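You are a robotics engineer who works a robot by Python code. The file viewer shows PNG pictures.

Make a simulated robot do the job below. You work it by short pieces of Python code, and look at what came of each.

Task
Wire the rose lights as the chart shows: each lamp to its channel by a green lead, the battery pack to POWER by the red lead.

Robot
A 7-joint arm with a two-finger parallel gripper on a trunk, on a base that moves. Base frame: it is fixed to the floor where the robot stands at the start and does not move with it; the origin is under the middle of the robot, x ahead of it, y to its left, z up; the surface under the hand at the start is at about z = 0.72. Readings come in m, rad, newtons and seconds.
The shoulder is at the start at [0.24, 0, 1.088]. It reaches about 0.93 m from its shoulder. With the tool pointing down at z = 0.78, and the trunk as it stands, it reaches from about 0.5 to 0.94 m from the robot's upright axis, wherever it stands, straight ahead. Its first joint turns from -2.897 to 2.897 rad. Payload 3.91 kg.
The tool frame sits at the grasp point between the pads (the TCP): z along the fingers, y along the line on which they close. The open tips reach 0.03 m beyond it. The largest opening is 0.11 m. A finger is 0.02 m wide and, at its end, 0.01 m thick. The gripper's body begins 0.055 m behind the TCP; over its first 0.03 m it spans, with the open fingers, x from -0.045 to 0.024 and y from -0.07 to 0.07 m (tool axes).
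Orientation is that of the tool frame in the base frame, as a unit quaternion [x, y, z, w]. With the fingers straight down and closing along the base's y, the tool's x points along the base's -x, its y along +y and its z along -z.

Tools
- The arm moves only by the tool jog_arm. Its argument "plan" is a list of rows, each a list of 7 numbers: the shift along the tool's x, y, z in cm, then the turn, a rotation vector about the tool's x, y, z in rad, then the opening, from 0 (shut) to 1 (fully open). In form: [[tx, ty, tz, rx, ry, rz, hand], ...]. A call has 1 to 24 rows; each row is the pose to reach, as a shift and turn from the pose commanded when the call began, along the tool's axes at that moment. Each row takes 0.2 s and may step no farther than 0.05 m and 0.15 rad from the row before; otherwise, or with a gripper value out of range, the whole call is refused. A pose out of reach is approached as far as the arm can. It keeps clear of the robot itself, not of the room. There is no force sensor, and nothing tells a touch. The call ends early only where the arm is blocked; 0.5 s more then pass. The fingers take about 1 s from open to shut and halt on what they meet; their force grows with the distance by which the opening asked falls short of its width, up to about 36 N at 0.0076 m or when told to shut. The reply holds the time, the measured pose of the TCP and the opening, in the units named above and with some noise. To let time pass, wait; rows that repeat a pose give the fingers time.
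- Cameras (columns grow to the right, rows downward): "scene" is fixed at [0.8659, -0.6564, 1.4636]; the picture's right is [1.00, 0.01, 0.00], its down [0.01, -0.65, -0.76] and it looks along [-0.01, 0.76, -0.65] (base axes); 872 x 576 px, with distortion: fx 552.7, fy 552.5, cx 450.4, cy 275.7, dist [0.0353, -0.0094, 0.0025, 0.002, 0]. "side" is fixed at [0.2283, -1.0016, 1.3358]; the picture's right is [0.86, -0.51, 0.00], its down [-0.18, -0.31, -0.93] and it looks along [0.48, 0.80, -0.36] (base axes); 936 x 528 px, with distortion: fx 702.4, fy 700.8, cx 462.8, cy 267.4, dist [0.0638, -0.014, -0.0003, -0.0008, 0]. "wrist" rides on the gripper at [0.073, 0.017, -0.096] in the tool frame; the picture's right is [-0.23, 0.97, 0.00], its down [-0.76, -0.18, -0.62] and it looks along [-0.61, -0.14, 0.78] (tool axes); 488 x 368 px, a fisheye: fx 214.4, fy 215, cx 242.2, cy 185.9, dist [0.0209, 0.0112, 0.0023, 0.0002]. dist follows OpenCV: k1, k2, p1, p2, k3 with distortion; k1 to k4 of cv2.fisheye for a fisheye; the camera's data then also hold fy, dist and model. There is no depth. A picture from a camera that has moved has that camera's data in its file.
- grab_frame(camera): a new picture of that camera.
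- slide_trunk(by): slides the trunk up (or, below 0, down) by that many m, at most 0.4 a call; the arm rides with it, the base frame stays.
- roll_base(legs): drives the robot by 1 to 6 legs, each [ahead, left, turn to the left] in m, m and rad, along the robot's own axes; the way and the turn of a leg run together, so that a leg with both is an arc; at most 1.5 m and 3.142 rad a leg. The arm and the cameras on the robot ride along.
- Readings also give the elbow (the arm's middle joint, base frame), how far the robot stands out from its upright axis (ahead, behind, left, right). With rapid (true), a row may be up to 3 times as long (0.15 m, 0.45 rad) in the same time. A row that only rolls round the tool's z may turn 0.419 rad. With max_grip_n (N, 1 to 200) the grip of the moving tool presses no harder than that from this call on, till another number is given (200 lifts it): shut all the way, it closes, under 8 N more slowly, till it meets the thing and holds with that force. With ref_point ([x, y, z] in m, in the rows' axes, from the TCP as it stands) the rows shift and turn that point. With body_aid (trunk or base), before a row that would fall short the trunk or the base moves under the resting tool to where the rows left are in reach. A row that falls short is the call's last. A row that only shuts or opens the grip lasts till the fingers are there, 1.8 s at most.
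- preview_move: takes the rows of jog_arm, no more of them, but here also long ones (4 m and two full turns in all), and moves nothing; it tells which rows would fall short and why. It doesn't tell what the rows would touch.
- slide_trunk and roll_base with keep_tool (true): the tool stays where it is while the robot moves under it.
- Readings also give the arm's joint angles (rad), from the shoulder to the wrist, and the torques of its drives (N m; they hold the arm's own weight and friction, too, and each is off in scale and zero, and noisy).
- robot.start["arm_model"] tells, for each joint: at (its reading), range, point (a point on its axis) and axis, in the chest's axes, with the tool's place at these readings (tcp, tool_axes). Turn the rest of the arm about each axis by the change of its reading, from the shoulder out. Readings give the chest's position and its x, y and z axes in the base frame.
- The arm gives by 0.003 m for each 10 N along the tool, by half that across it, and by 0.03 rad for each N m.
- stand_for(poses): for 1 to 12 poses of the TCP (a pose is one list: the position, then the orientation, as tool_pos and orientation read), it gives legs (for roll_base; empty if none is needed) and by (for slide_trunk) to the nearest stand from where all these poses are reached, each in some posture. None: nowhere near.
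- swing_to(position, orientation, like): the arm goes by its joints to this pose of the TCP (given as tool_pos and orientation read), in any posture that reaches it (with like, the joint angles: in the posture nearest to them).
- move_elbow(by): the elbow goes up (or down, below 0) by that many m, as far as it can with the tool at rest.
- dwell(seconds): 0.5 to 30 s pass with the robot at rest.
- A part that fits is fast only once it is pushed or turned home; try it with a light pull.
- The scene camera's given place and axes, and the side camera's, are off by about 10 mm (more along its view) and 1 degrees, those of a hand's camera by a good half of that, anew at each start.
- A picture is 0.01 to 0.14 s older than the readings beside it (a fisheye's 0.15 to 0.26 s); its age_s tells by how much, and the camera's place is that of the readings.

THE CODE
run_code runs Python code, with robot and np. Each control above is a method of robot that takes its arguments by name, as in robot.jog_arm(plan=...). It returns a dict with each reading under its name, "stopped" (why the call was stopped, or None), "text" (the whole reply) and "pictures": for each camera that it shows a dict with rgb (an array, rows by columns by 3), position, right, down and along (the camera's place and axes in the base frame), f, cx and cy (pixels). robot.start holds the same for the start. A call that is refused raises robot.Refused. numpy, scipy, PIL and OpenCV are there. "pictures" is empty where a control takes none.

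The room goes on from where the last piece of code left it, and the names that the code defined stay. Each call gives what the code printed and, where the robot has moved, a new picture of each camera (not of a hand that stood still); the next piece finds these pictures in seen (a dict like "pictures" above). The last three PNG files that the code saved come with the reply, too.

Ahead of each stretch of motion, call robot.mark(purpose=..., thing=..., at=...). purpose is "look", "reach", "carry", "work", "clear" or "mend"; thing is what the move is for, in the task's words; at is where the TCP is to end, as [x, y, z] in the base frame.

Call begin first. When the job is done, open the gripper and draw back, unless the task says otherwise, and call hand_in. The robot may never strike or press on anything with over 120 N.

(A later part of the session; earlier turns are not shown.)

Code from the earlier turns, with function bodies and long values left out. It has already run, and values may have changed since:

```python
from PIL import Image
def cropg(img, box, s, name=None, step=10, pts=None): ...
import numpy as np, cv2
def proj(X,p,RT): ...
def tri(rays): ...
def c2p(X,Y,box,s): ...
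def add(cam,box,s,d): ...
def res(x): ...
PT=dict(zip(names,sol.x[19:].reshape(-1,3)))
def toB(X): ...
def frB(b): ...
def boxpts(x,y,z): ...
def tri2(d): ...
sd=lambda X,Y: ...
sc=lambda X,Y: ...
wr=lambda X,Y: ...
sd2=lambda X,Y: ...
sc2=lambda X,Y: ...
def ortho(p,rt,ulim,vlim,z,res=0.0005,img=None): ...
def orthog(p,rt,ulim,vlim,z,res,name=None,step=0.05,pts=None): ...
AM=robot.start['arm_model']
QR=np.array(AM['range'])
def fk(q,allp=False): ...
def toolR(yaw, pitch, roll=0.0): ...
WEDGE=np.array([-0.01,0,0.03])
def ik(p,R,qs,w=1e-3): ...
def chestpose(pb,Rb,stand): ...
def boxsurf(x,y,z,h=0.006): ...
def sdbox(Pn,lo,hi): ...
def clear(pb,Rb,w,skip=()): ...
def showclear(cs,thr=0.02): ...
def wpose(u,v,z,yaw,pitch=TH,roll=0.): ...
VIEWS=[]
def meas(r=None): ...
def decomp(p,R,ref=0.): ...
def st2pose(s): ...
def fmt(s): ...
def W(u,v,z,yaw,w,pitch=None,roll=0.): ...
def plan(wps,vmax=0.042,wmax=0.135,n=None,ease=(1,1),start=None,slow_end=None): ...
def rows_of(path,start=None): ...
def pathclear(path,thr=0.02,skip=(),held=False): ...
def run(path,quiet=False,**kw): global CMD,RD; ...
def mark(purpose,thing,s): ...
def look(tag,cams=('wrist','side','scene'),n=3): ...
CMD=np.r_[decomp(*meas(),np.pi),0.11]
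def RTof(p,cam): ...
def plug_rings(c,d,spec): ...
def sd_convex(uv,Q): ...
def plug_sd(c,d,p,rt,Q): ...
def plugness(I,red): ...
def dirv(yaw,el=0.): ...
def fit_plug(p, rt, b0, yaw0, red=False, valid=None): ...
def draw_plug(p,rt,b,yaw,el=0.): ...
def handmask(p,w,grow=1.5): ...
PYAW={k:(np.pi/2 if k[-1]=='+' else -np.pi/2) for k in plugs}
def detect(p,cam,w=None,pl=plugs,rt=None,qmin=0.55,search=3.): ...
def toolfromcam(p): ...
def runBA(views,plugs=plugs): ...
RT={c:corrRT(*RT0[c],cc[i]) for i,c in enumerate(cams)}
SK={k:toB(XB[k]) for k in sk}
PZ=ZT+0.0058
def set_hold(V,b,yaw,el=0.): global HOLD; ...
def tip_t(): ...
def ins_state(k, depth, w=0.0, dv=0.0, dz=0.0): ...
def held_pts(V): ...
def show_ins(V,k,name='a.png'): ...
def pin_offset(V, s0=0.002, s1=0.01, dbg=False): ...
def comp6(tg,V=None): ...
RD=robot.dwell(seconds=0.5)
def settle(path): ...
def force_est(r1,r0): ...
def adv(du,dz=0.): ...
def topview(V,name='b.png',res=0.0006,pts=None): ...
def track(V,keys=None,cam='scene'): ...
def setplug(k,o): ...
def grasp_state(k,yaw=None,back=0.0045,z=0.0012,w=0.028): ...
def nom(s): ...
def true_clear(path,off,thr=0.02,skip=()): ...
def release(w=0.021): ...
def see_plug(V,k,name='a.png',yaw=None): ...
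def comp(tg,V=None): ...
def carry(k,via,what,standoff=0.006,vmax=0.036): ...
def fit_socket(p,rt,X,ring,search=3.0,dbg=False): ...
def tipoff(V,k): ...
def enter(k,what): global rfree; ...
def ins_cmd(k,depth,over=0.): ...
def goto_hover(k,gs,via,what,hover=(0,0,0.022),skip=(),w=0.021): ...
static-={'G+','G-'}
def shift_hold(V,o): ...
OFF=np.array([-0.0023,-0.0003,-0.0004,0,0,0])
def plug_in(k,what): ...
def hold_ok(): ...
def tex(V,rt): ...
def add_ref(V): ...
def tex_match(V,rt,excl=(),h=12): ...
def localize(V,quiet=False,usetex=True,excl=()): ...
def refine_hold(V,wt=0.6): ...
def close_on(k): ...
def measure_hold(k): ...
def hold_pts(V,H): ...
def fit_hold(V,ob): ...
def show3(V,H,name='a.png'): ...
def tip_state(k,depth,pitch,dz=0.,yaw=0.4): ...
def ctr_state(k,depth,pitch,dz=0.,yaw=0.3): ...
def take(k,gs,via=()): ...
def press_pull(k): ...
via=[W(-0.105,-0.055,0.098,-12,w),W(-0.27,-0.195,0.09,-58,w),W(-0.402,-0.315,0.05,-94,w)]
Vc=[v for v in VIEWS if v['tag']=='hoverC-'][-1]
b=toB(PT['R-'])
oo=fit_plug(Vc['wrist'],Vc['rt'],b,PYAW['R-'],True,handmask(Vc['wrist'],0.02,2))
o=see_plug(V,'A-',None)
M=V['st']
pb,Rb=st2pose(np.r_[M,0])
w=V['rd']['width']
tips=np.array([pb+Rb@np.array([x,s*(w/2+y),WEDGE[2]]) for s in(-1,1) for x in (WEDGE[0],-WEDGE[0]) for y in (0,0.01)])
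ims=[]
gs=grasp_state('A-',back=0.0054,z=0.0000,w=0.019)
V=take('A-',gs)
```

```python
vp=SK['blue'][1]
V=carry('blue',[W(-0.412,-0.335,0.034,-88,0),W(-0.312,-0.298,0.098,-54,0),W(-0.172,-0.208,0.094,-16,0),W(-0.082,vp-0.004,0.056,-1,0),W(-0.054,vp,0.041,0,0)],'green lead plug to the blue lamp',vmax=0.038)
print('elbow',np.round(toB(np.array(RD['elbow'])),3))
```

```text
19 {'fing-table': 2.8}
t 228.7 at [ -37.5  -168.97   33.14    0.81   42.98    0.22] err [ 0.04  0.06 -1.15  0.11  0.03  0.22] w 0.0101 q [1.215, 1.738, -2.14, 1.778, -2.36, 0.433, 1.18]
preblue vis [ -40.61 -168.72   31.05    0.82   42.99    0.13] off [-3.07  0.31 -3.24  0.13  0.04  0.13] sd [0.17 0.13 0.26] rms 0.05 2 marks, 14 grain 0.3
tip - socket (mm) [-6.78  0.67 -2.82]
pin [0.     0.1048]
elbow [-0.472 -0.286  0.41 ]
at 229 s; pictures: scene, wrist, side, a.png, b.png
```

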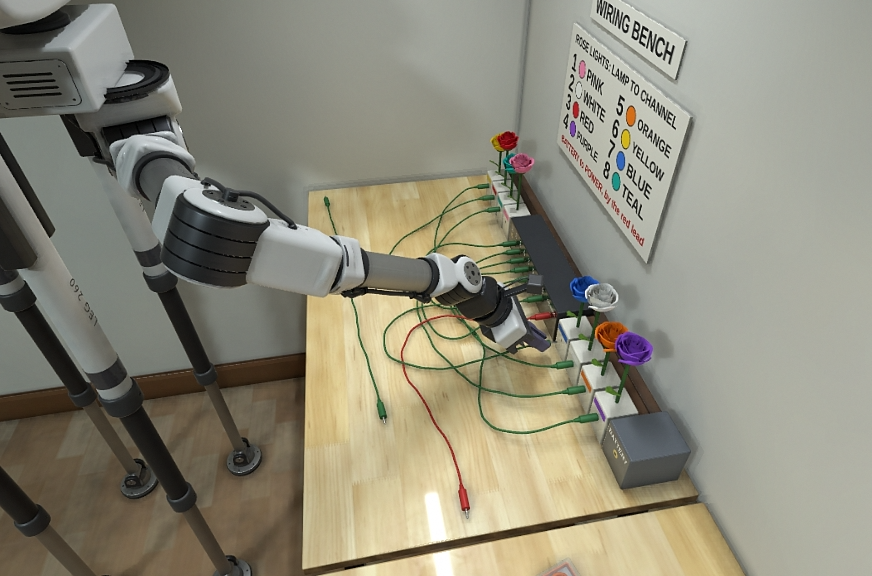

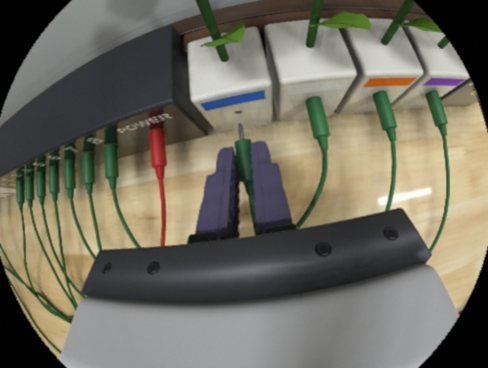

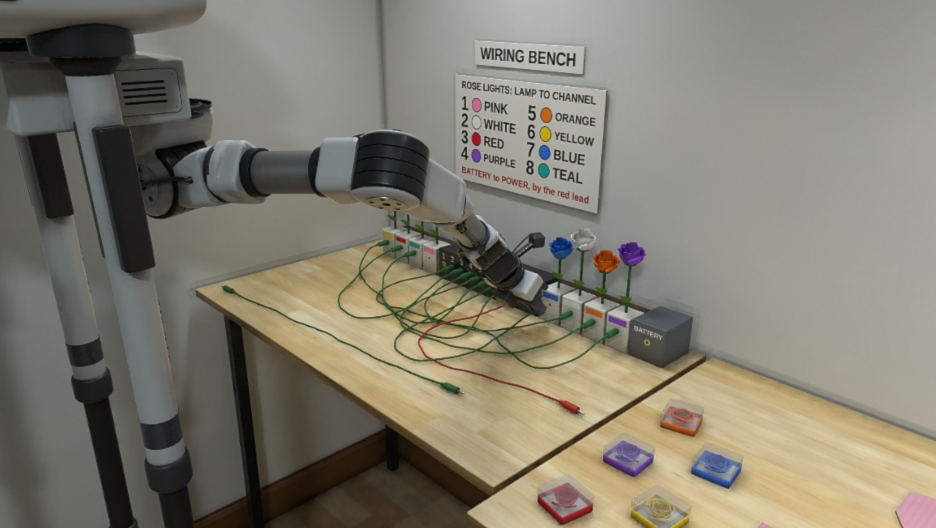

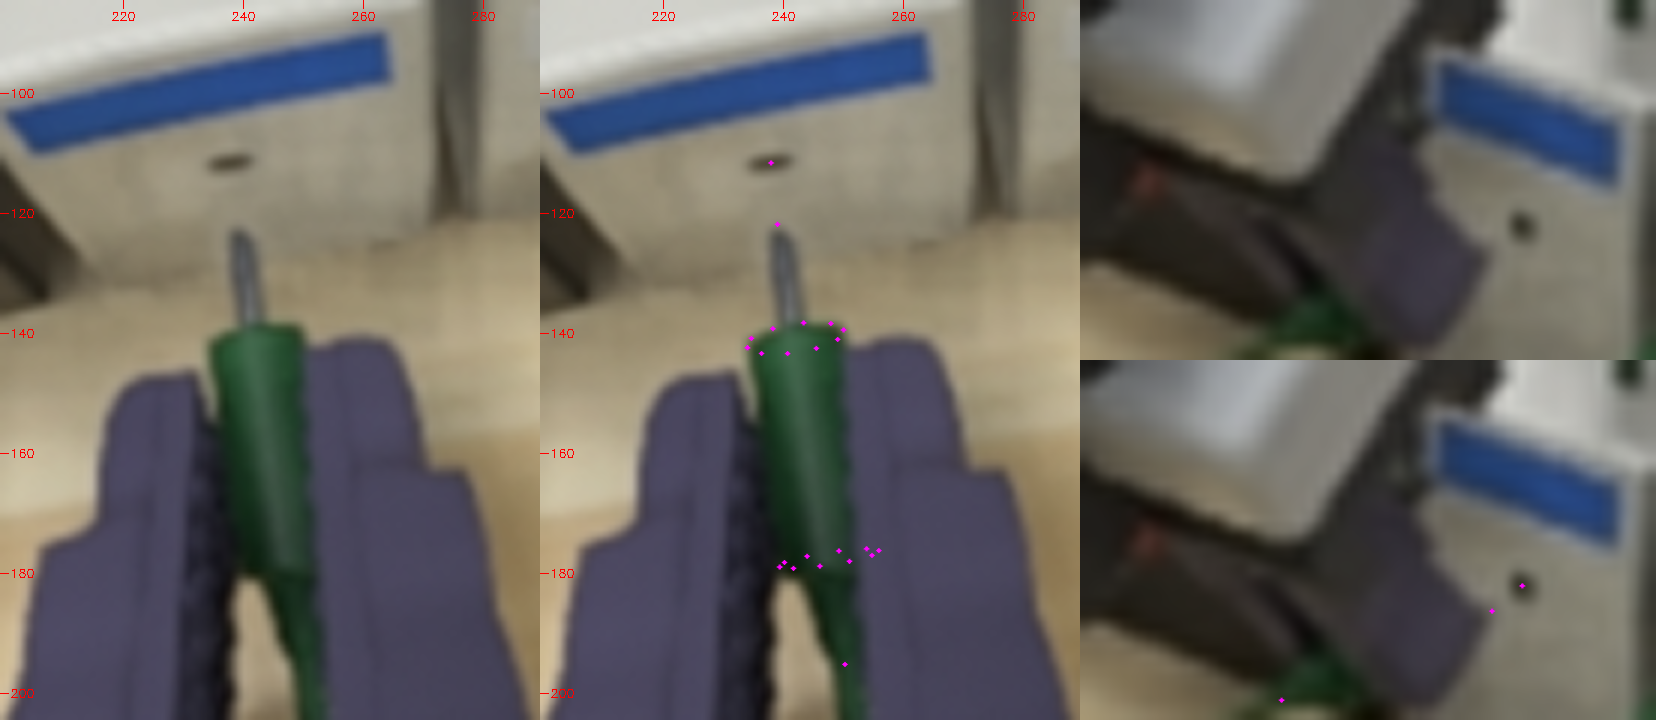

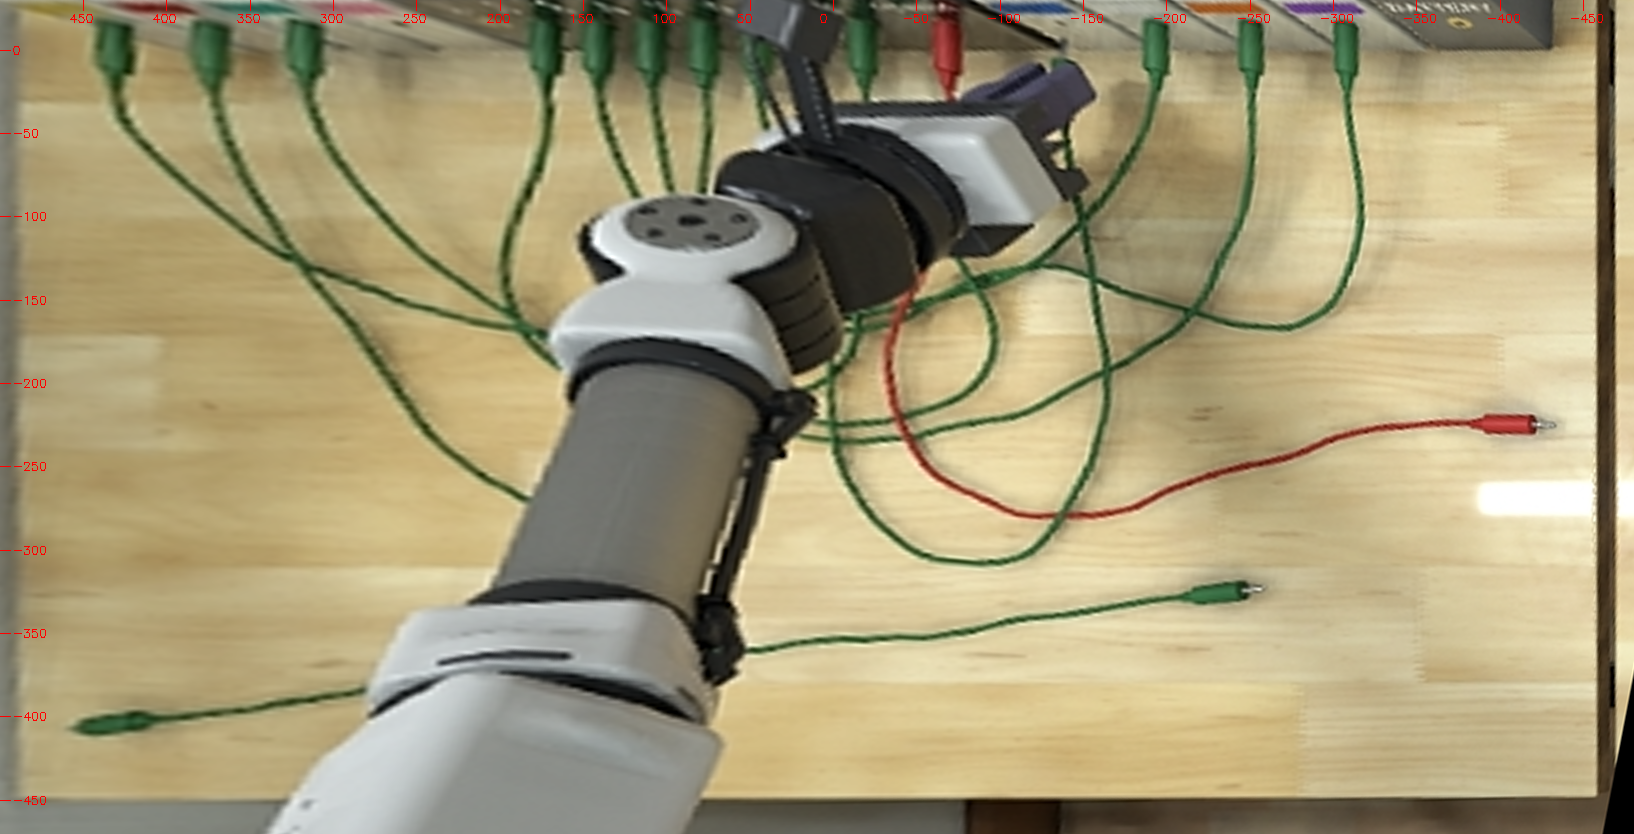

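```python
V=plug_in('blue','green lead plug into the blue lamp')
o=track(V,['B-','B+','R-'])
for k in ('B-','B+'): print(k,np.round(o[k][0]*1e3,1),np.degrees(o[k][1]).round(1))
```

```text
t 230.6 at [ -27.92 -169.7    35.24    0.89   42.58   -0.15] err [-2.65 -0.05 -1.89  0.32 -0.33 -0.01] w 0.0101 q [1.176, 1.756, -2.152, 1.74, -2.307, 0.421, 1.154]
inblue vis [ -29.29 -169.18   34.03    0.88   42.47   -0.23] off [-4.02  0.46 -3.1   0.31 -0.44 -0.09] sd [0.25 1.02 0.49] rms 0.01 1 marks, 12 grain 0.25
tip - socket (mm) [ 4.6   0.28 -0.14]
force [ 1.9 -1.4  3. ]
press force [13.3 -1.9 -1.4]
home depth [14.45  0.63 -0.72] off [-7.46  0.86 -2.07  0.23 -0.59 -0.08]
pull force [-6.2 -0.6  5.6]
tip - socket (mm) [14.18  1.6  -0.22]
moved under pull -0.27 off [-0.53  1.87 -4.19  0.15 -0.17 -0.13]
R- moved [ 0.1 -0.4] yaw -90.8 rms 0.12
B- [-325.7 -233.4    6.1] -83.6
B+ [-403.7  425.5    6.1] 96.7
at 233 s; pictures: scene, wrist, side, a.png, b.png
```

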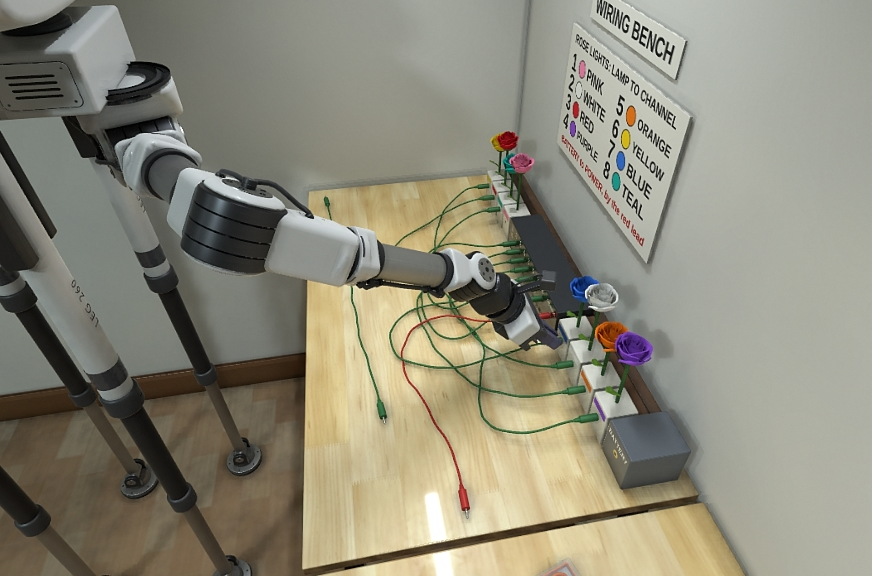

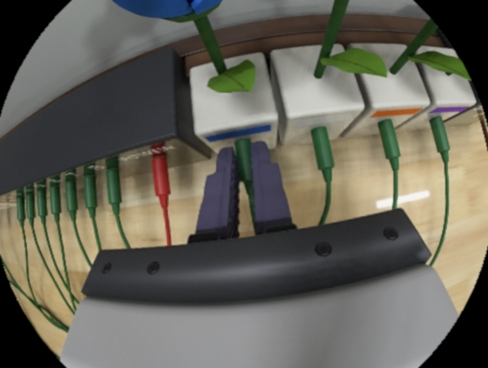

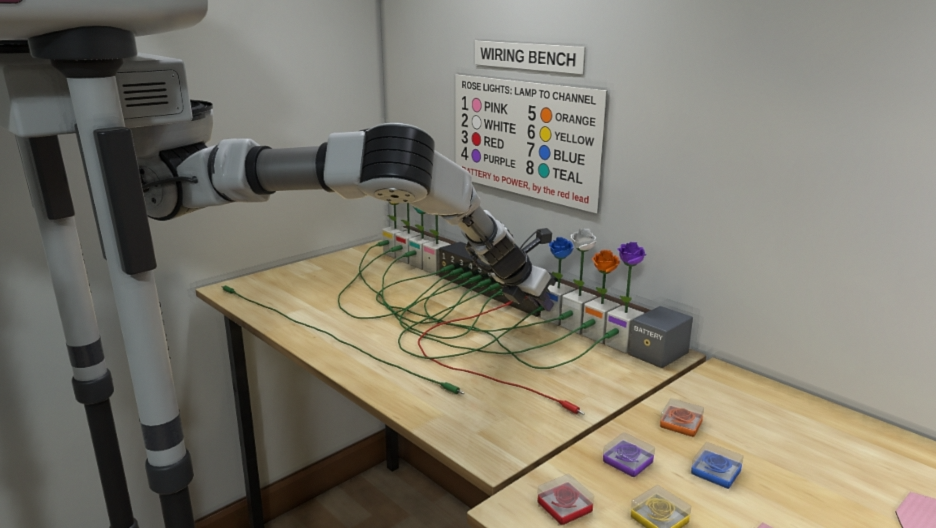

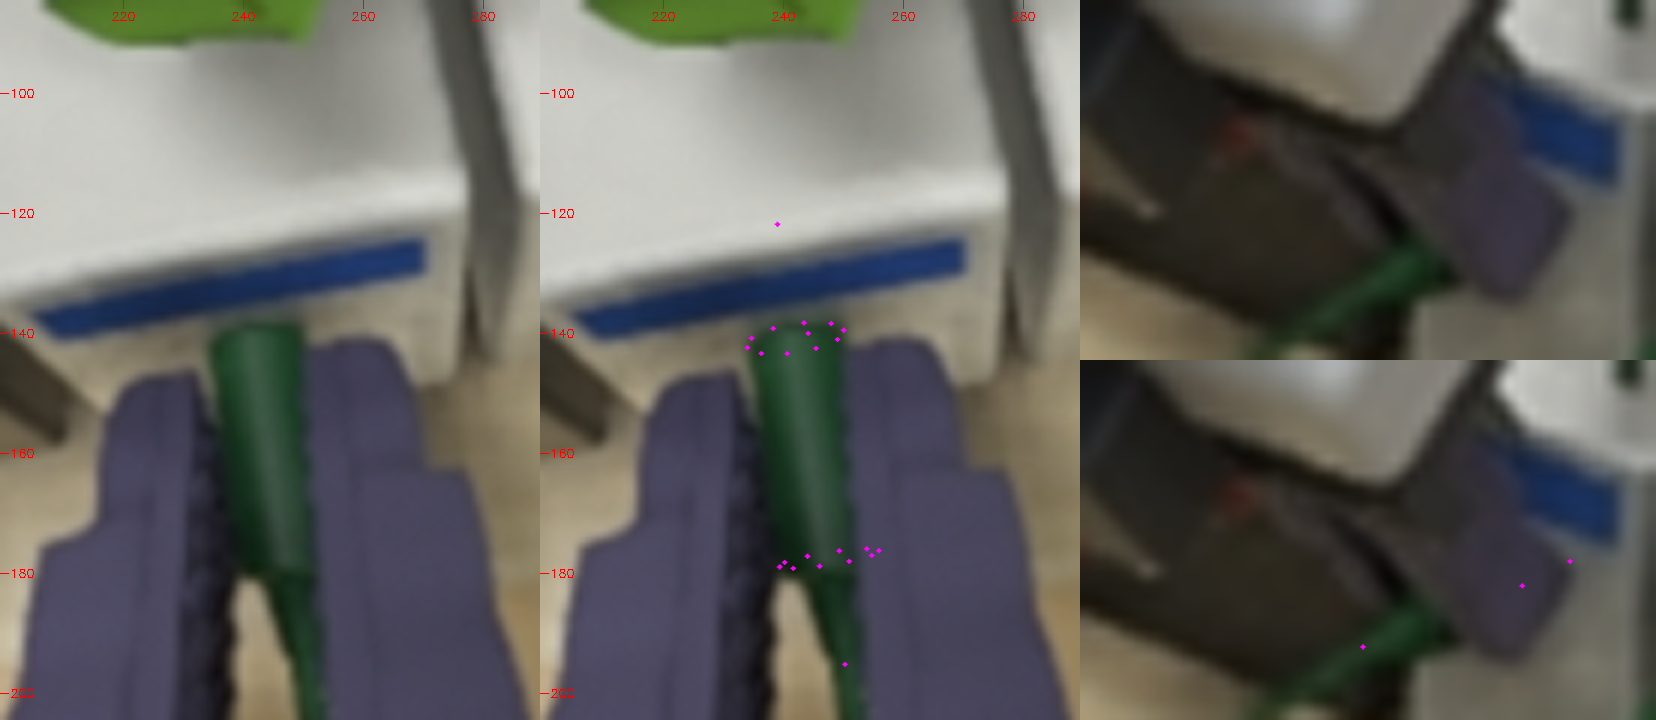

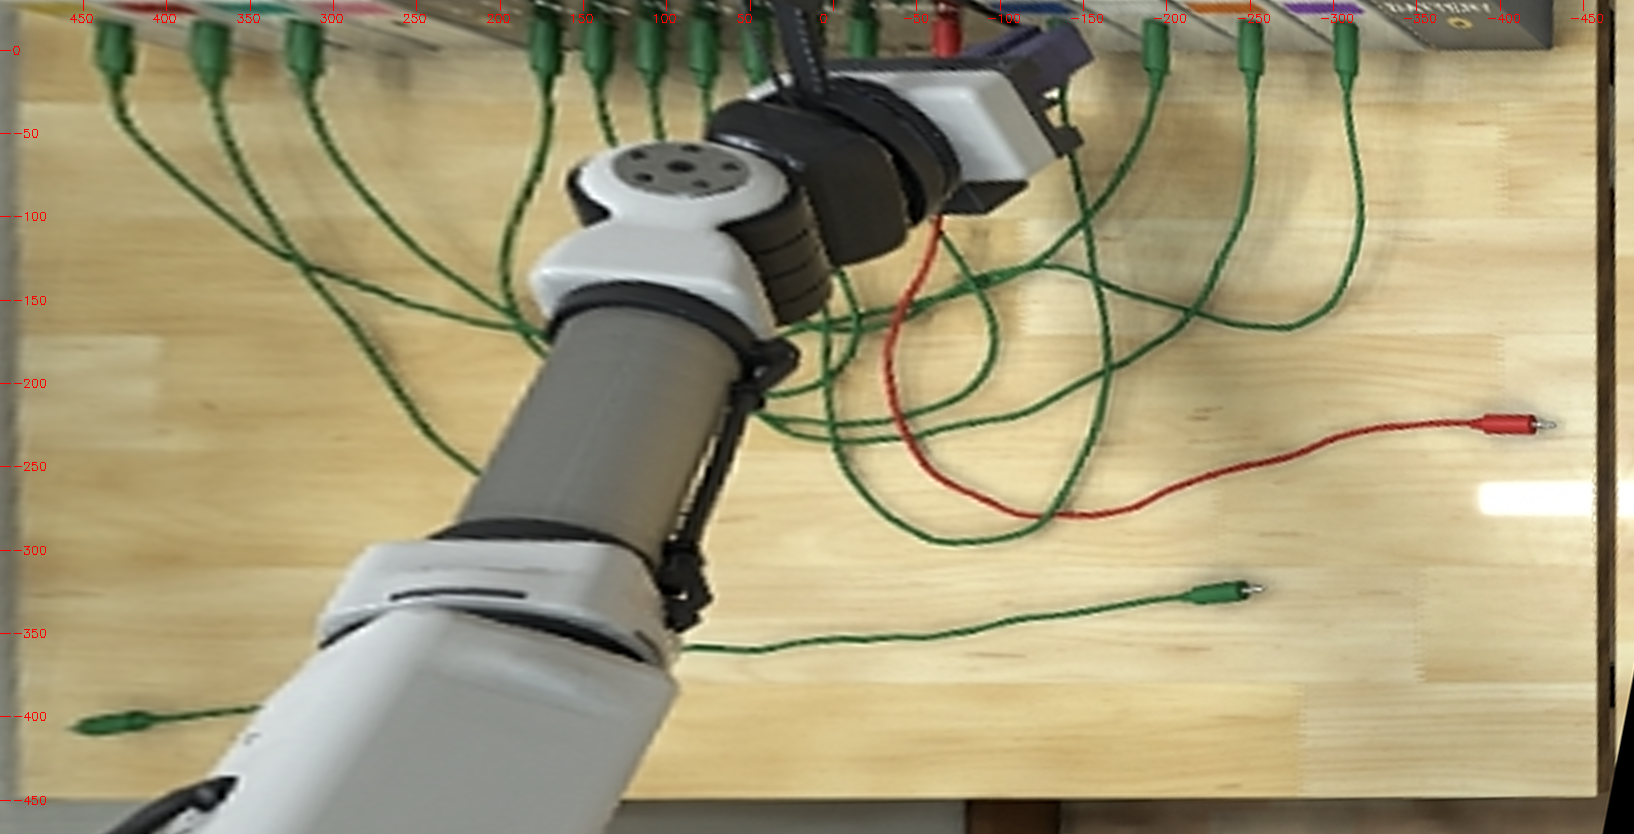

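```python
w=0.021
setplug('B-',o['B-'])
gs=grasp_state('B-',back=0.0054,w=w); hov=gs.copy(); hov[2]+=0.022
op=CMD.copy(); op[6]=w
via=[W(-0.135,-0.178,0.085,-20,w),W(-0.298,-0.214,0.055,-73,w)]
path=settle(plan([op+[-0.020,0,0.028,0,0,0,0]]+via+[nom(hov)],vmax=0.045,start=op))
txt=robot.preview_move(plan=rows_of(list(path)+[nom(gs)]))['text']; print(len(path),txt)
assert 'every row' in txt
V=goto_hover('B-',gs,via,'last green lead, first plug',skip=('blue',),w=w)
print('elbow',np.round(toB(np.array(RD['elbow'])),3))
```

```text
16 every row is in reach
16 {'fing-row': 6.6}
t 237.1 at [-323.71 -227.9    22.75  -83.47   43.06    0.24] err [ 0.29 -0.16 -1.15  0.16  0.06  0.24] w 0.0212 q [1.499, 1.569, -2.11, 2.33, -2.47, 1.752, 2.426]
hoverB- vis [-325.04 -228.01   21.85  -83.6    42.94    0.19] off [-1.04 -0.27 -2.05  0.03 -0.06  0.19] sd [0.13 0.45 0.26] rms 0.15 2 marks, 125 grain 0.24
B- [-325.51 -234.47    6.1 ] yaw -83.56 rms 0.069 grow 0.17 shift [ 0.2 -1.1  0. ]
elbow [-0.568 -0.318  0.348]
at 237 s; pictures: scene, wrist, side, a.png, b.png
```

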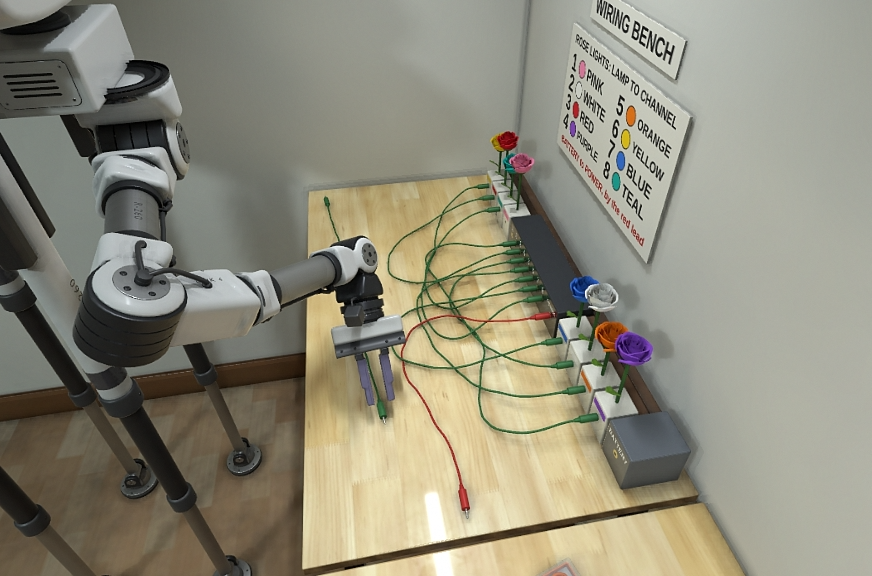

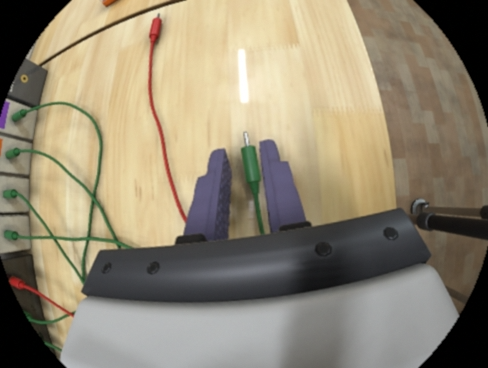

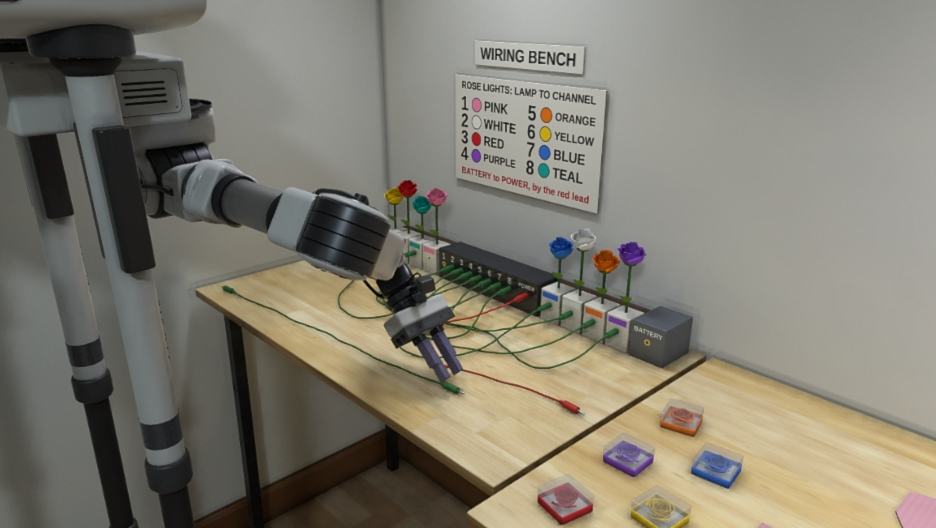

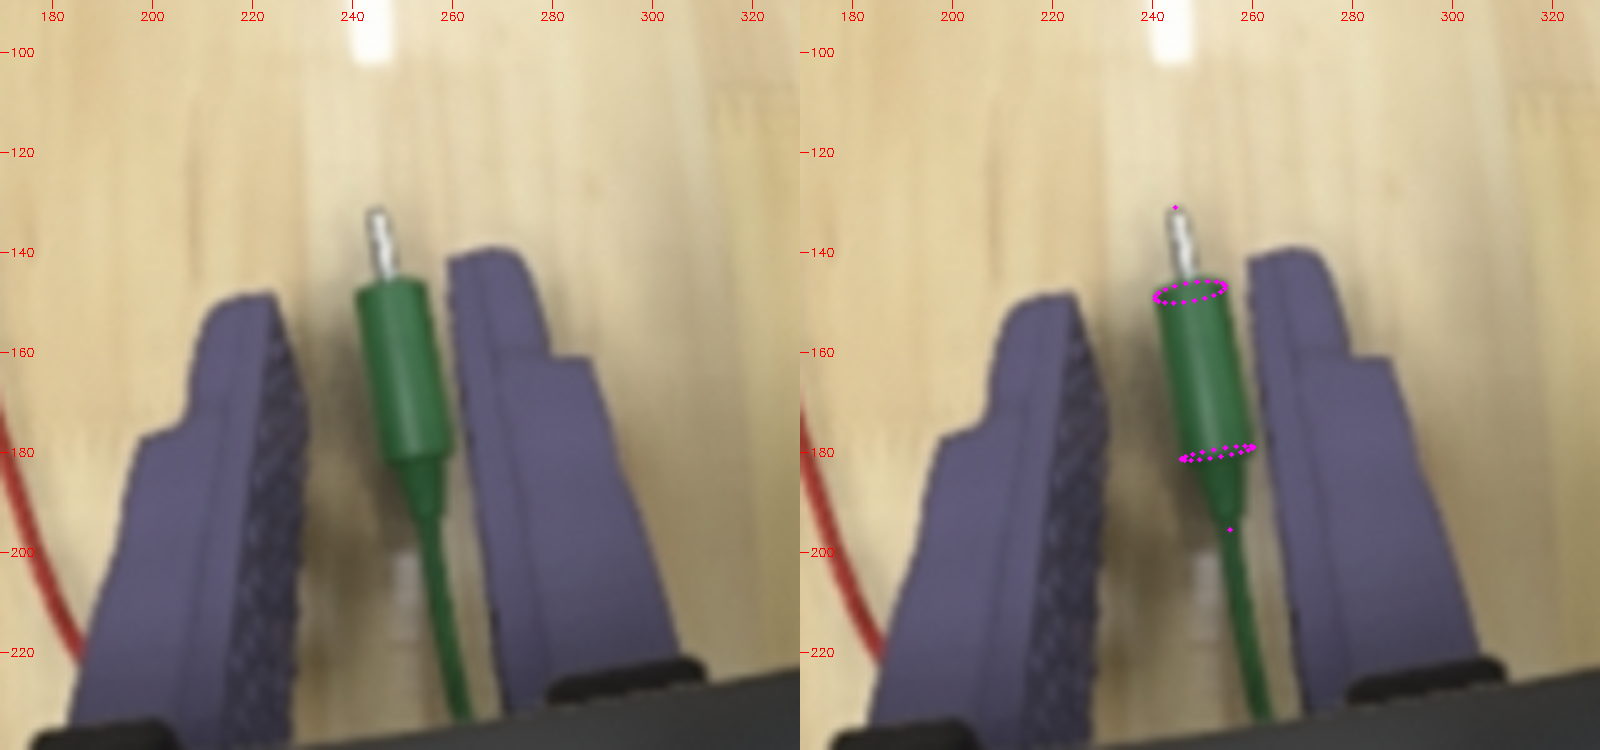

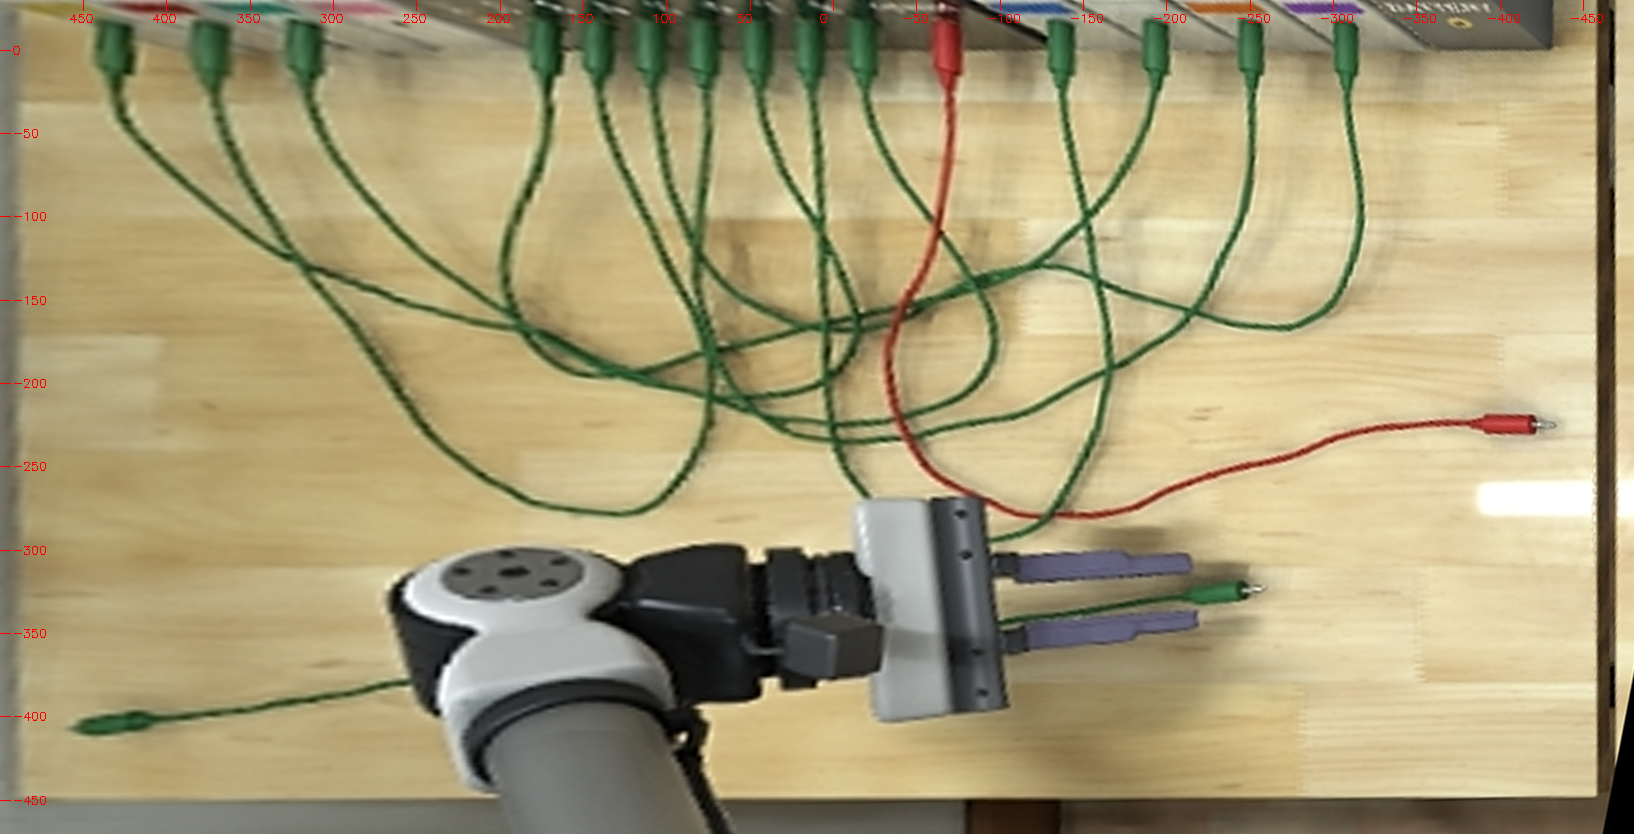

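```python
add_ref(V); gs=grasp_state('B-',back=0.0056,z=0.0001,w=0.021); V=take('B-',gs); hold_ok()
```

```text
t 239.1 at [-325.28 -226.3     0.92  -83.52   42.92    0.18] err [-0.18  2.33 -1.53  0.05 -0.08  0.18] w 0.01 q [1.487, 1.538, -2.161, 2.302, -2.515, 1.738, 2.443]
heldB- vis [-327.54 -226.8     0.37  -83.48   43.      0.11] off [-2.43  1.83 -2.08  0.08 -0.    0.11] sd [0.14 0.46 0.17] rms 0.07 1 marks, 134 grain 0.16
B- [-326.16 -235.28    6.1 ] yaw -85.03 rms 0.052 grow -0.31 shift [ 0.9 -4.5  0. ]
hold: centre from wedge [8.59 0.42 5.73] yaw -1.55 el 0.01
pin offset -0.04 0.074 pin mid lateral -0.12 yaw -0.8
at 239 s; pictures: scene, wrist, side, c.png
```

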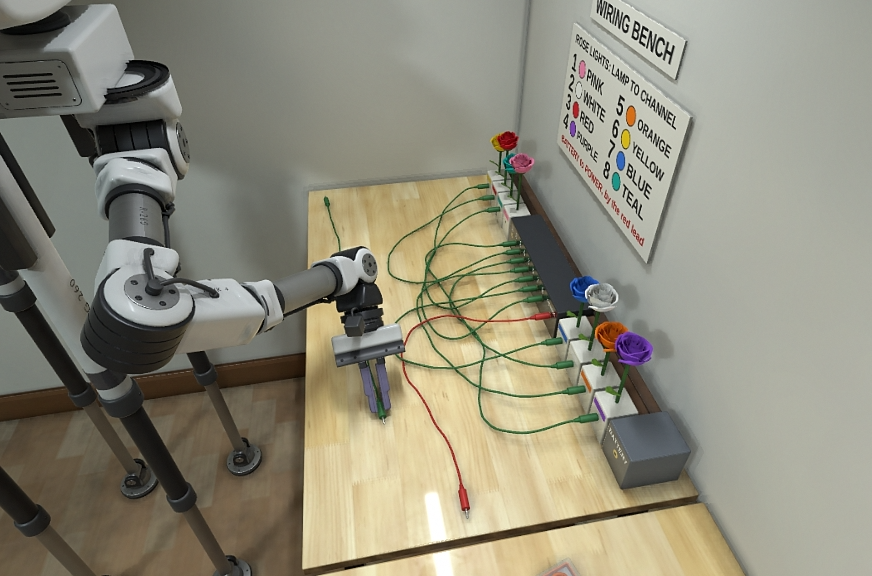

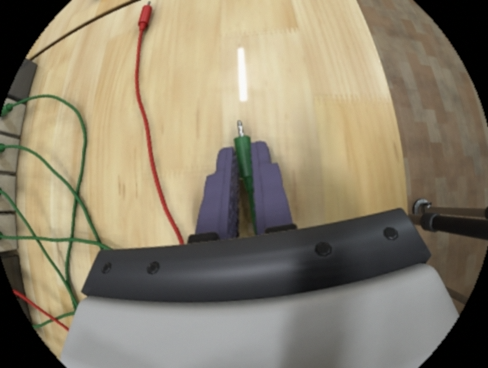

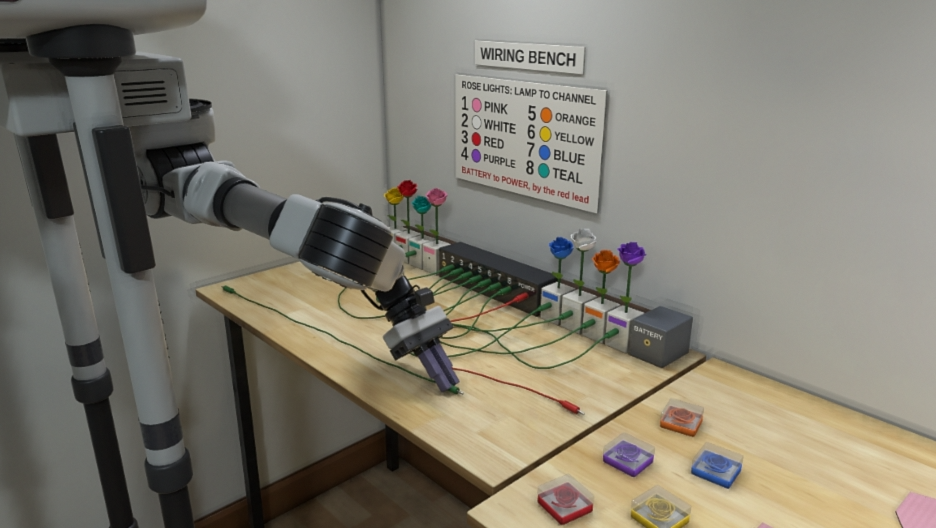

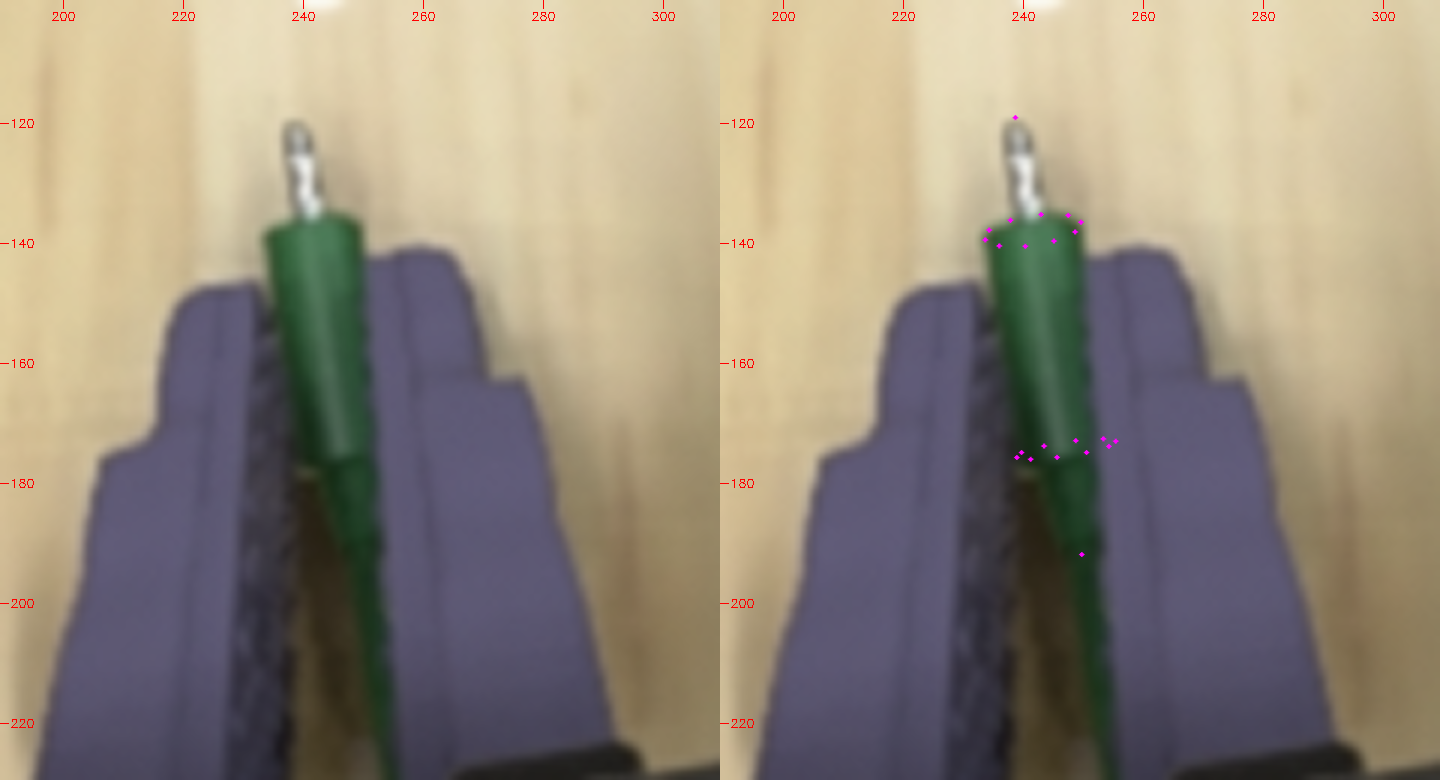

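```python
vp=SK['c1'][1]
V=carry('c1',[W(-0.318,-0.220,0.034,-76,0),W(-0.205,-0.138,0.092,-40,0),W(-0.104,0.03,0.100,-8,0),W(-0.070,vp-0.012,0.068,0,0),W(-0.057,vp,0.042,0,0)],'green lead plug to channel 1',vmax=0.038)
print('elbow',np.round(toB(np.array(RD['elbow'])),3))
print(true_clear([nom(ins_state('c1',0.017))],OFF,0.03))
```

```text
20 {'fing-table': 2.0, 'fing-plug': 7.3}
t 243.3 at [-39.49 155.75  33.83   0.68  42.95  -0.1 ] err [ 0.37  0.98 -0.65 -0.12 -0.04 -0.1 ] w 0.01 q [0.653, 1.588, -1.991, 1.908, -2.531, 1.084, 1.648]
prec1 vis [-42.58 157.41  31.84   0.68  42.98  -0.06] off [-2.71  2.64 -2.63 -0.12 -0.02 -0.06] sd [0.23 0.14 0.46] rms 0.02 2 marks, 9 grain 0.18
tip - socket (mm) [-6.41  2.87 -2.24]
pin [0.0002 0.0839]
elbow [-0.319 -0.15   0.359]
{'fing-row': 4.3, 'fing-plug': 7.1}
at 243 s; pictures: scene, wrist, side, a.png, b.png
```

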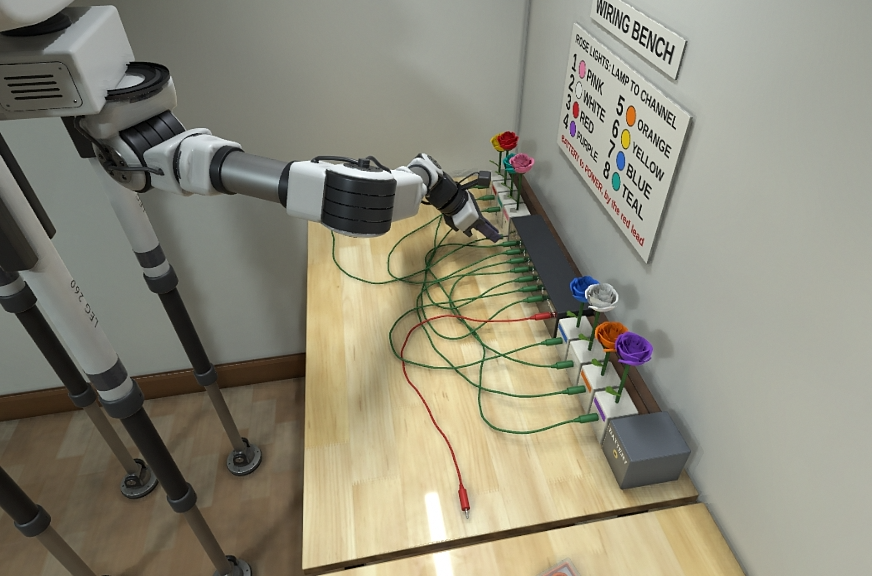

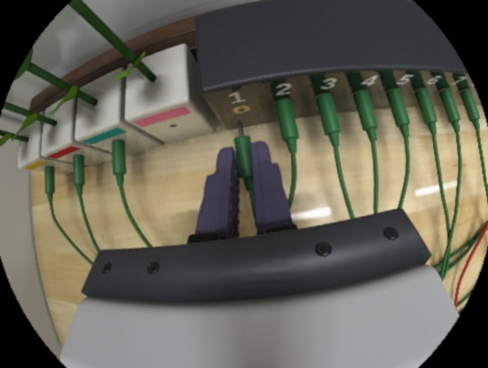

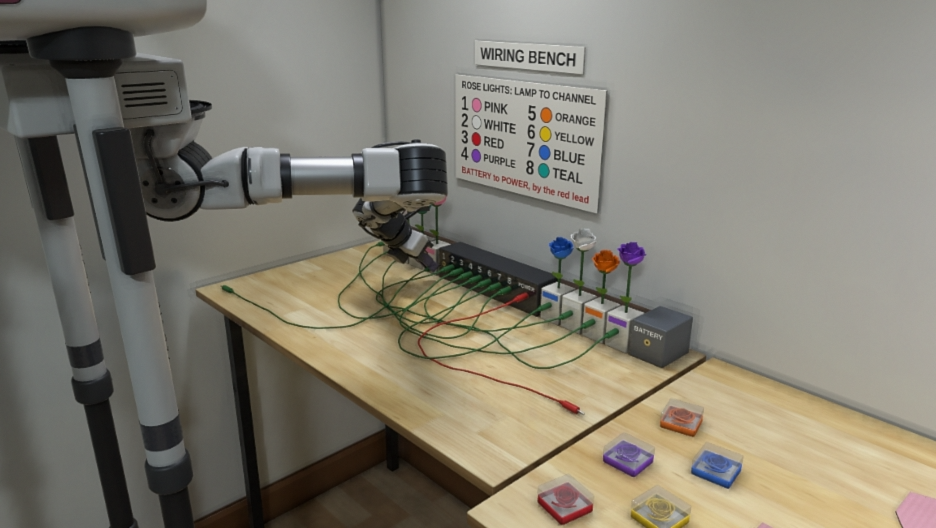

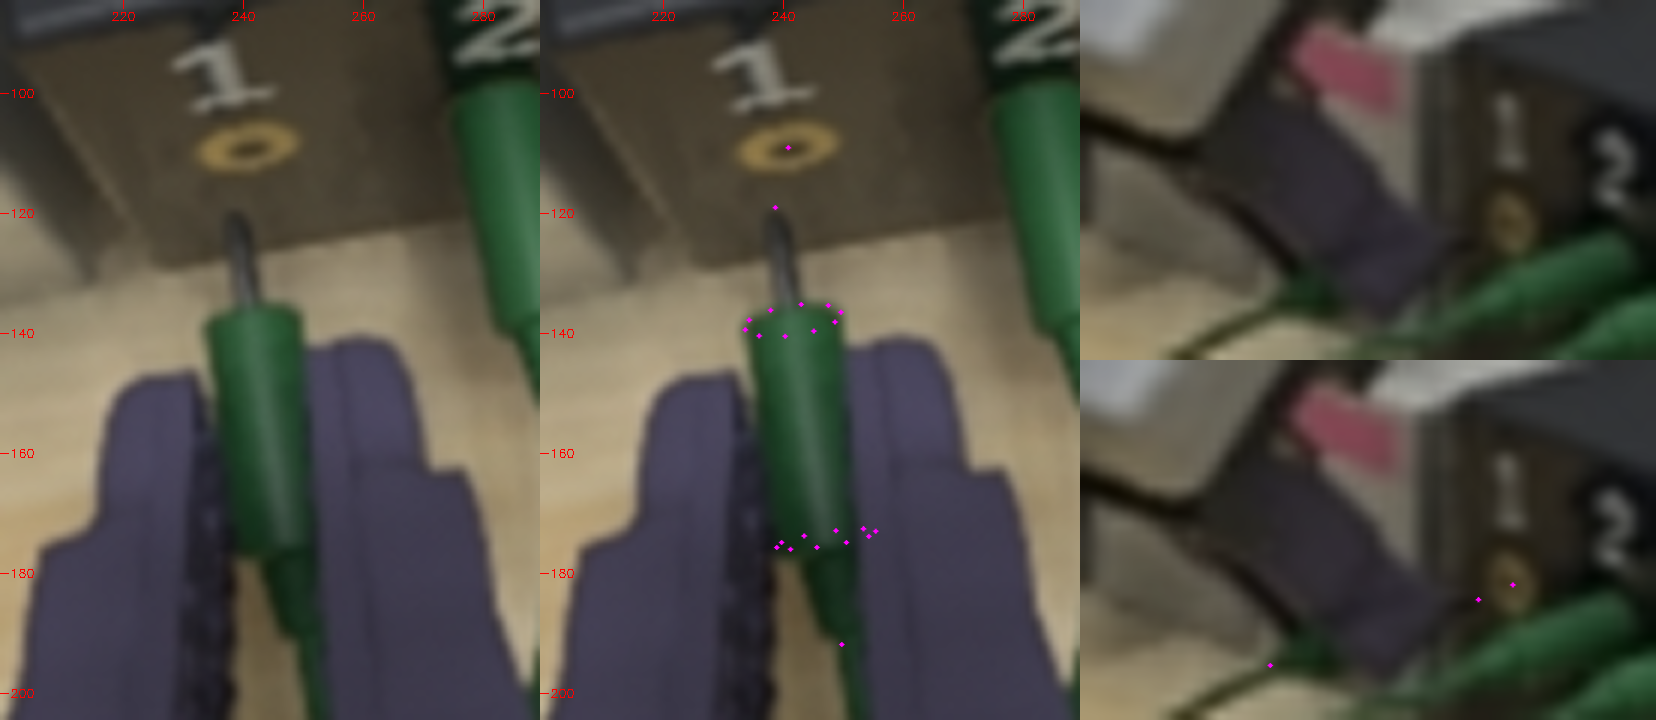

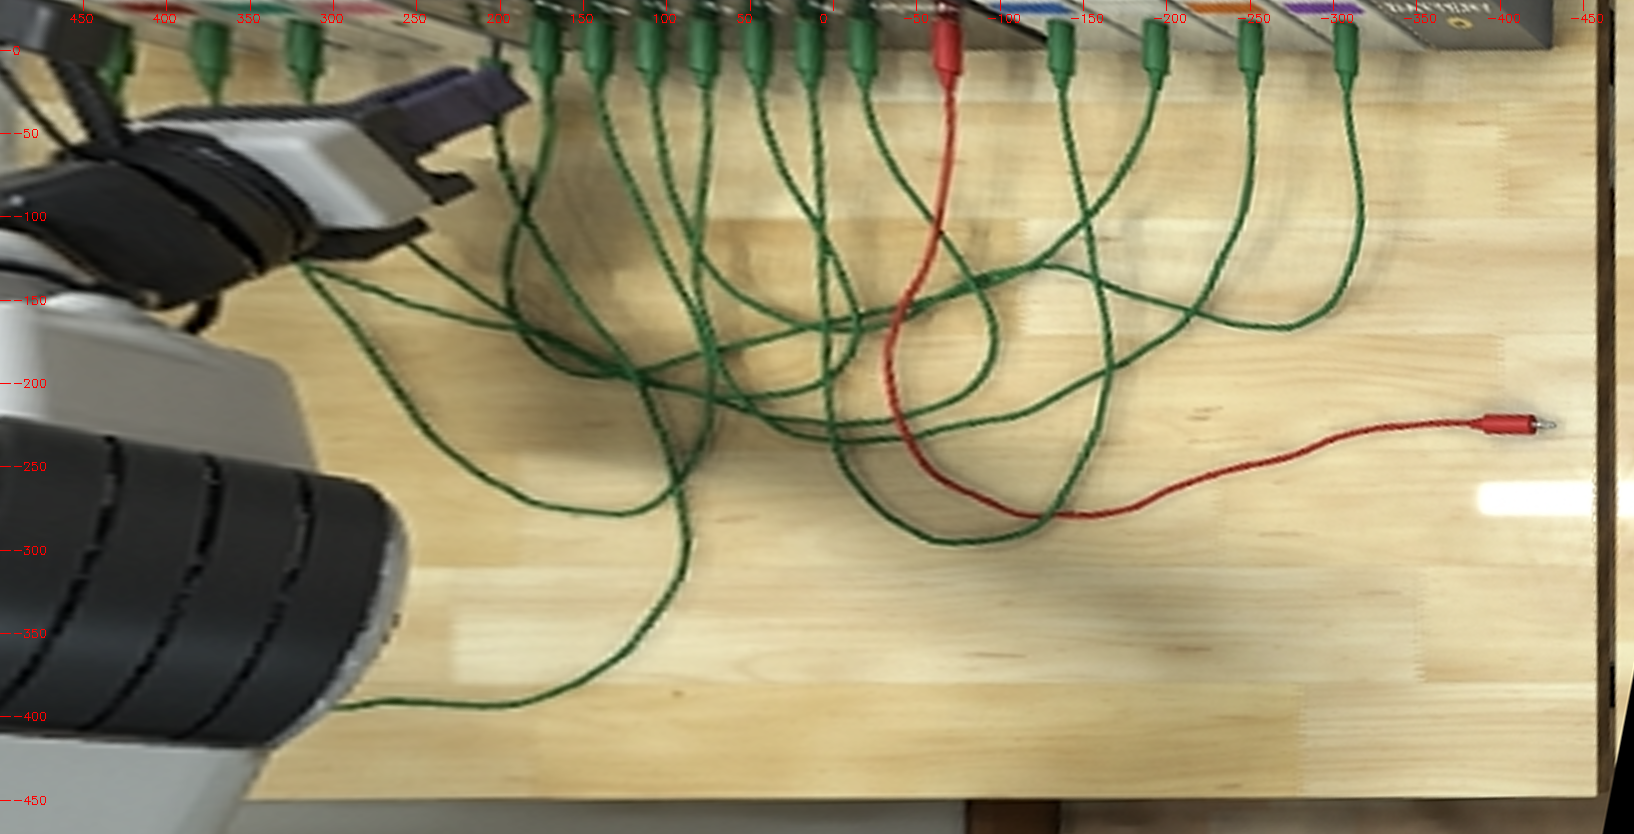

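```python
V=plug_in('c1','green lead plug into channel 1')
o=track(V,['B+'],'side'); print(np.round(o['B+'][0]*1e3,1),np.degrees(o['B+'][1]).round(1))
```

```text
t 245.0 at [-29.72 155.16  35.53   0.93  42.95  -0.08] err [-1.77  3.34 -1.18  0.01 -0.06 -0.14] w 0.01 q [0.649, 1.592, -1.983, 1.876, -2.508, 1.061, 1.62]
inc1 vis [-31.77 154.15  34.08   0.79  42.85  -0.07] off [-3.82  2.32 -2.63 -0.14 -0.16 -0.13] sd [0.35 0.36 0.74] rms 0.01 1 marks, 7 grain 0.16
tip - socket (mm) [ 4.4  -0.32 -0.09]
force [ 0.8 -1.9  3. ]
press force [12.  -1.2 -2.8]
home depth [14.2  -0.57  0.61] off [-7.4   1.88 -0.3   0.18 -0.35 -0.1 ]
pull force [-4.2 -4.1  3.3]
tip - socket (mm) [14.31 -0.49  1.23]
moved under pull 0.11 off [-0.13  1.89 -2.39  0.29  0.24 -0.04]
B+ moved [-1.5  5.5] yaw 93.7 rms 0.076
[-404.2  431.1    6.1] 93.7
at 247 s; pictures: scene, wrist, side, a.png, b.png
```

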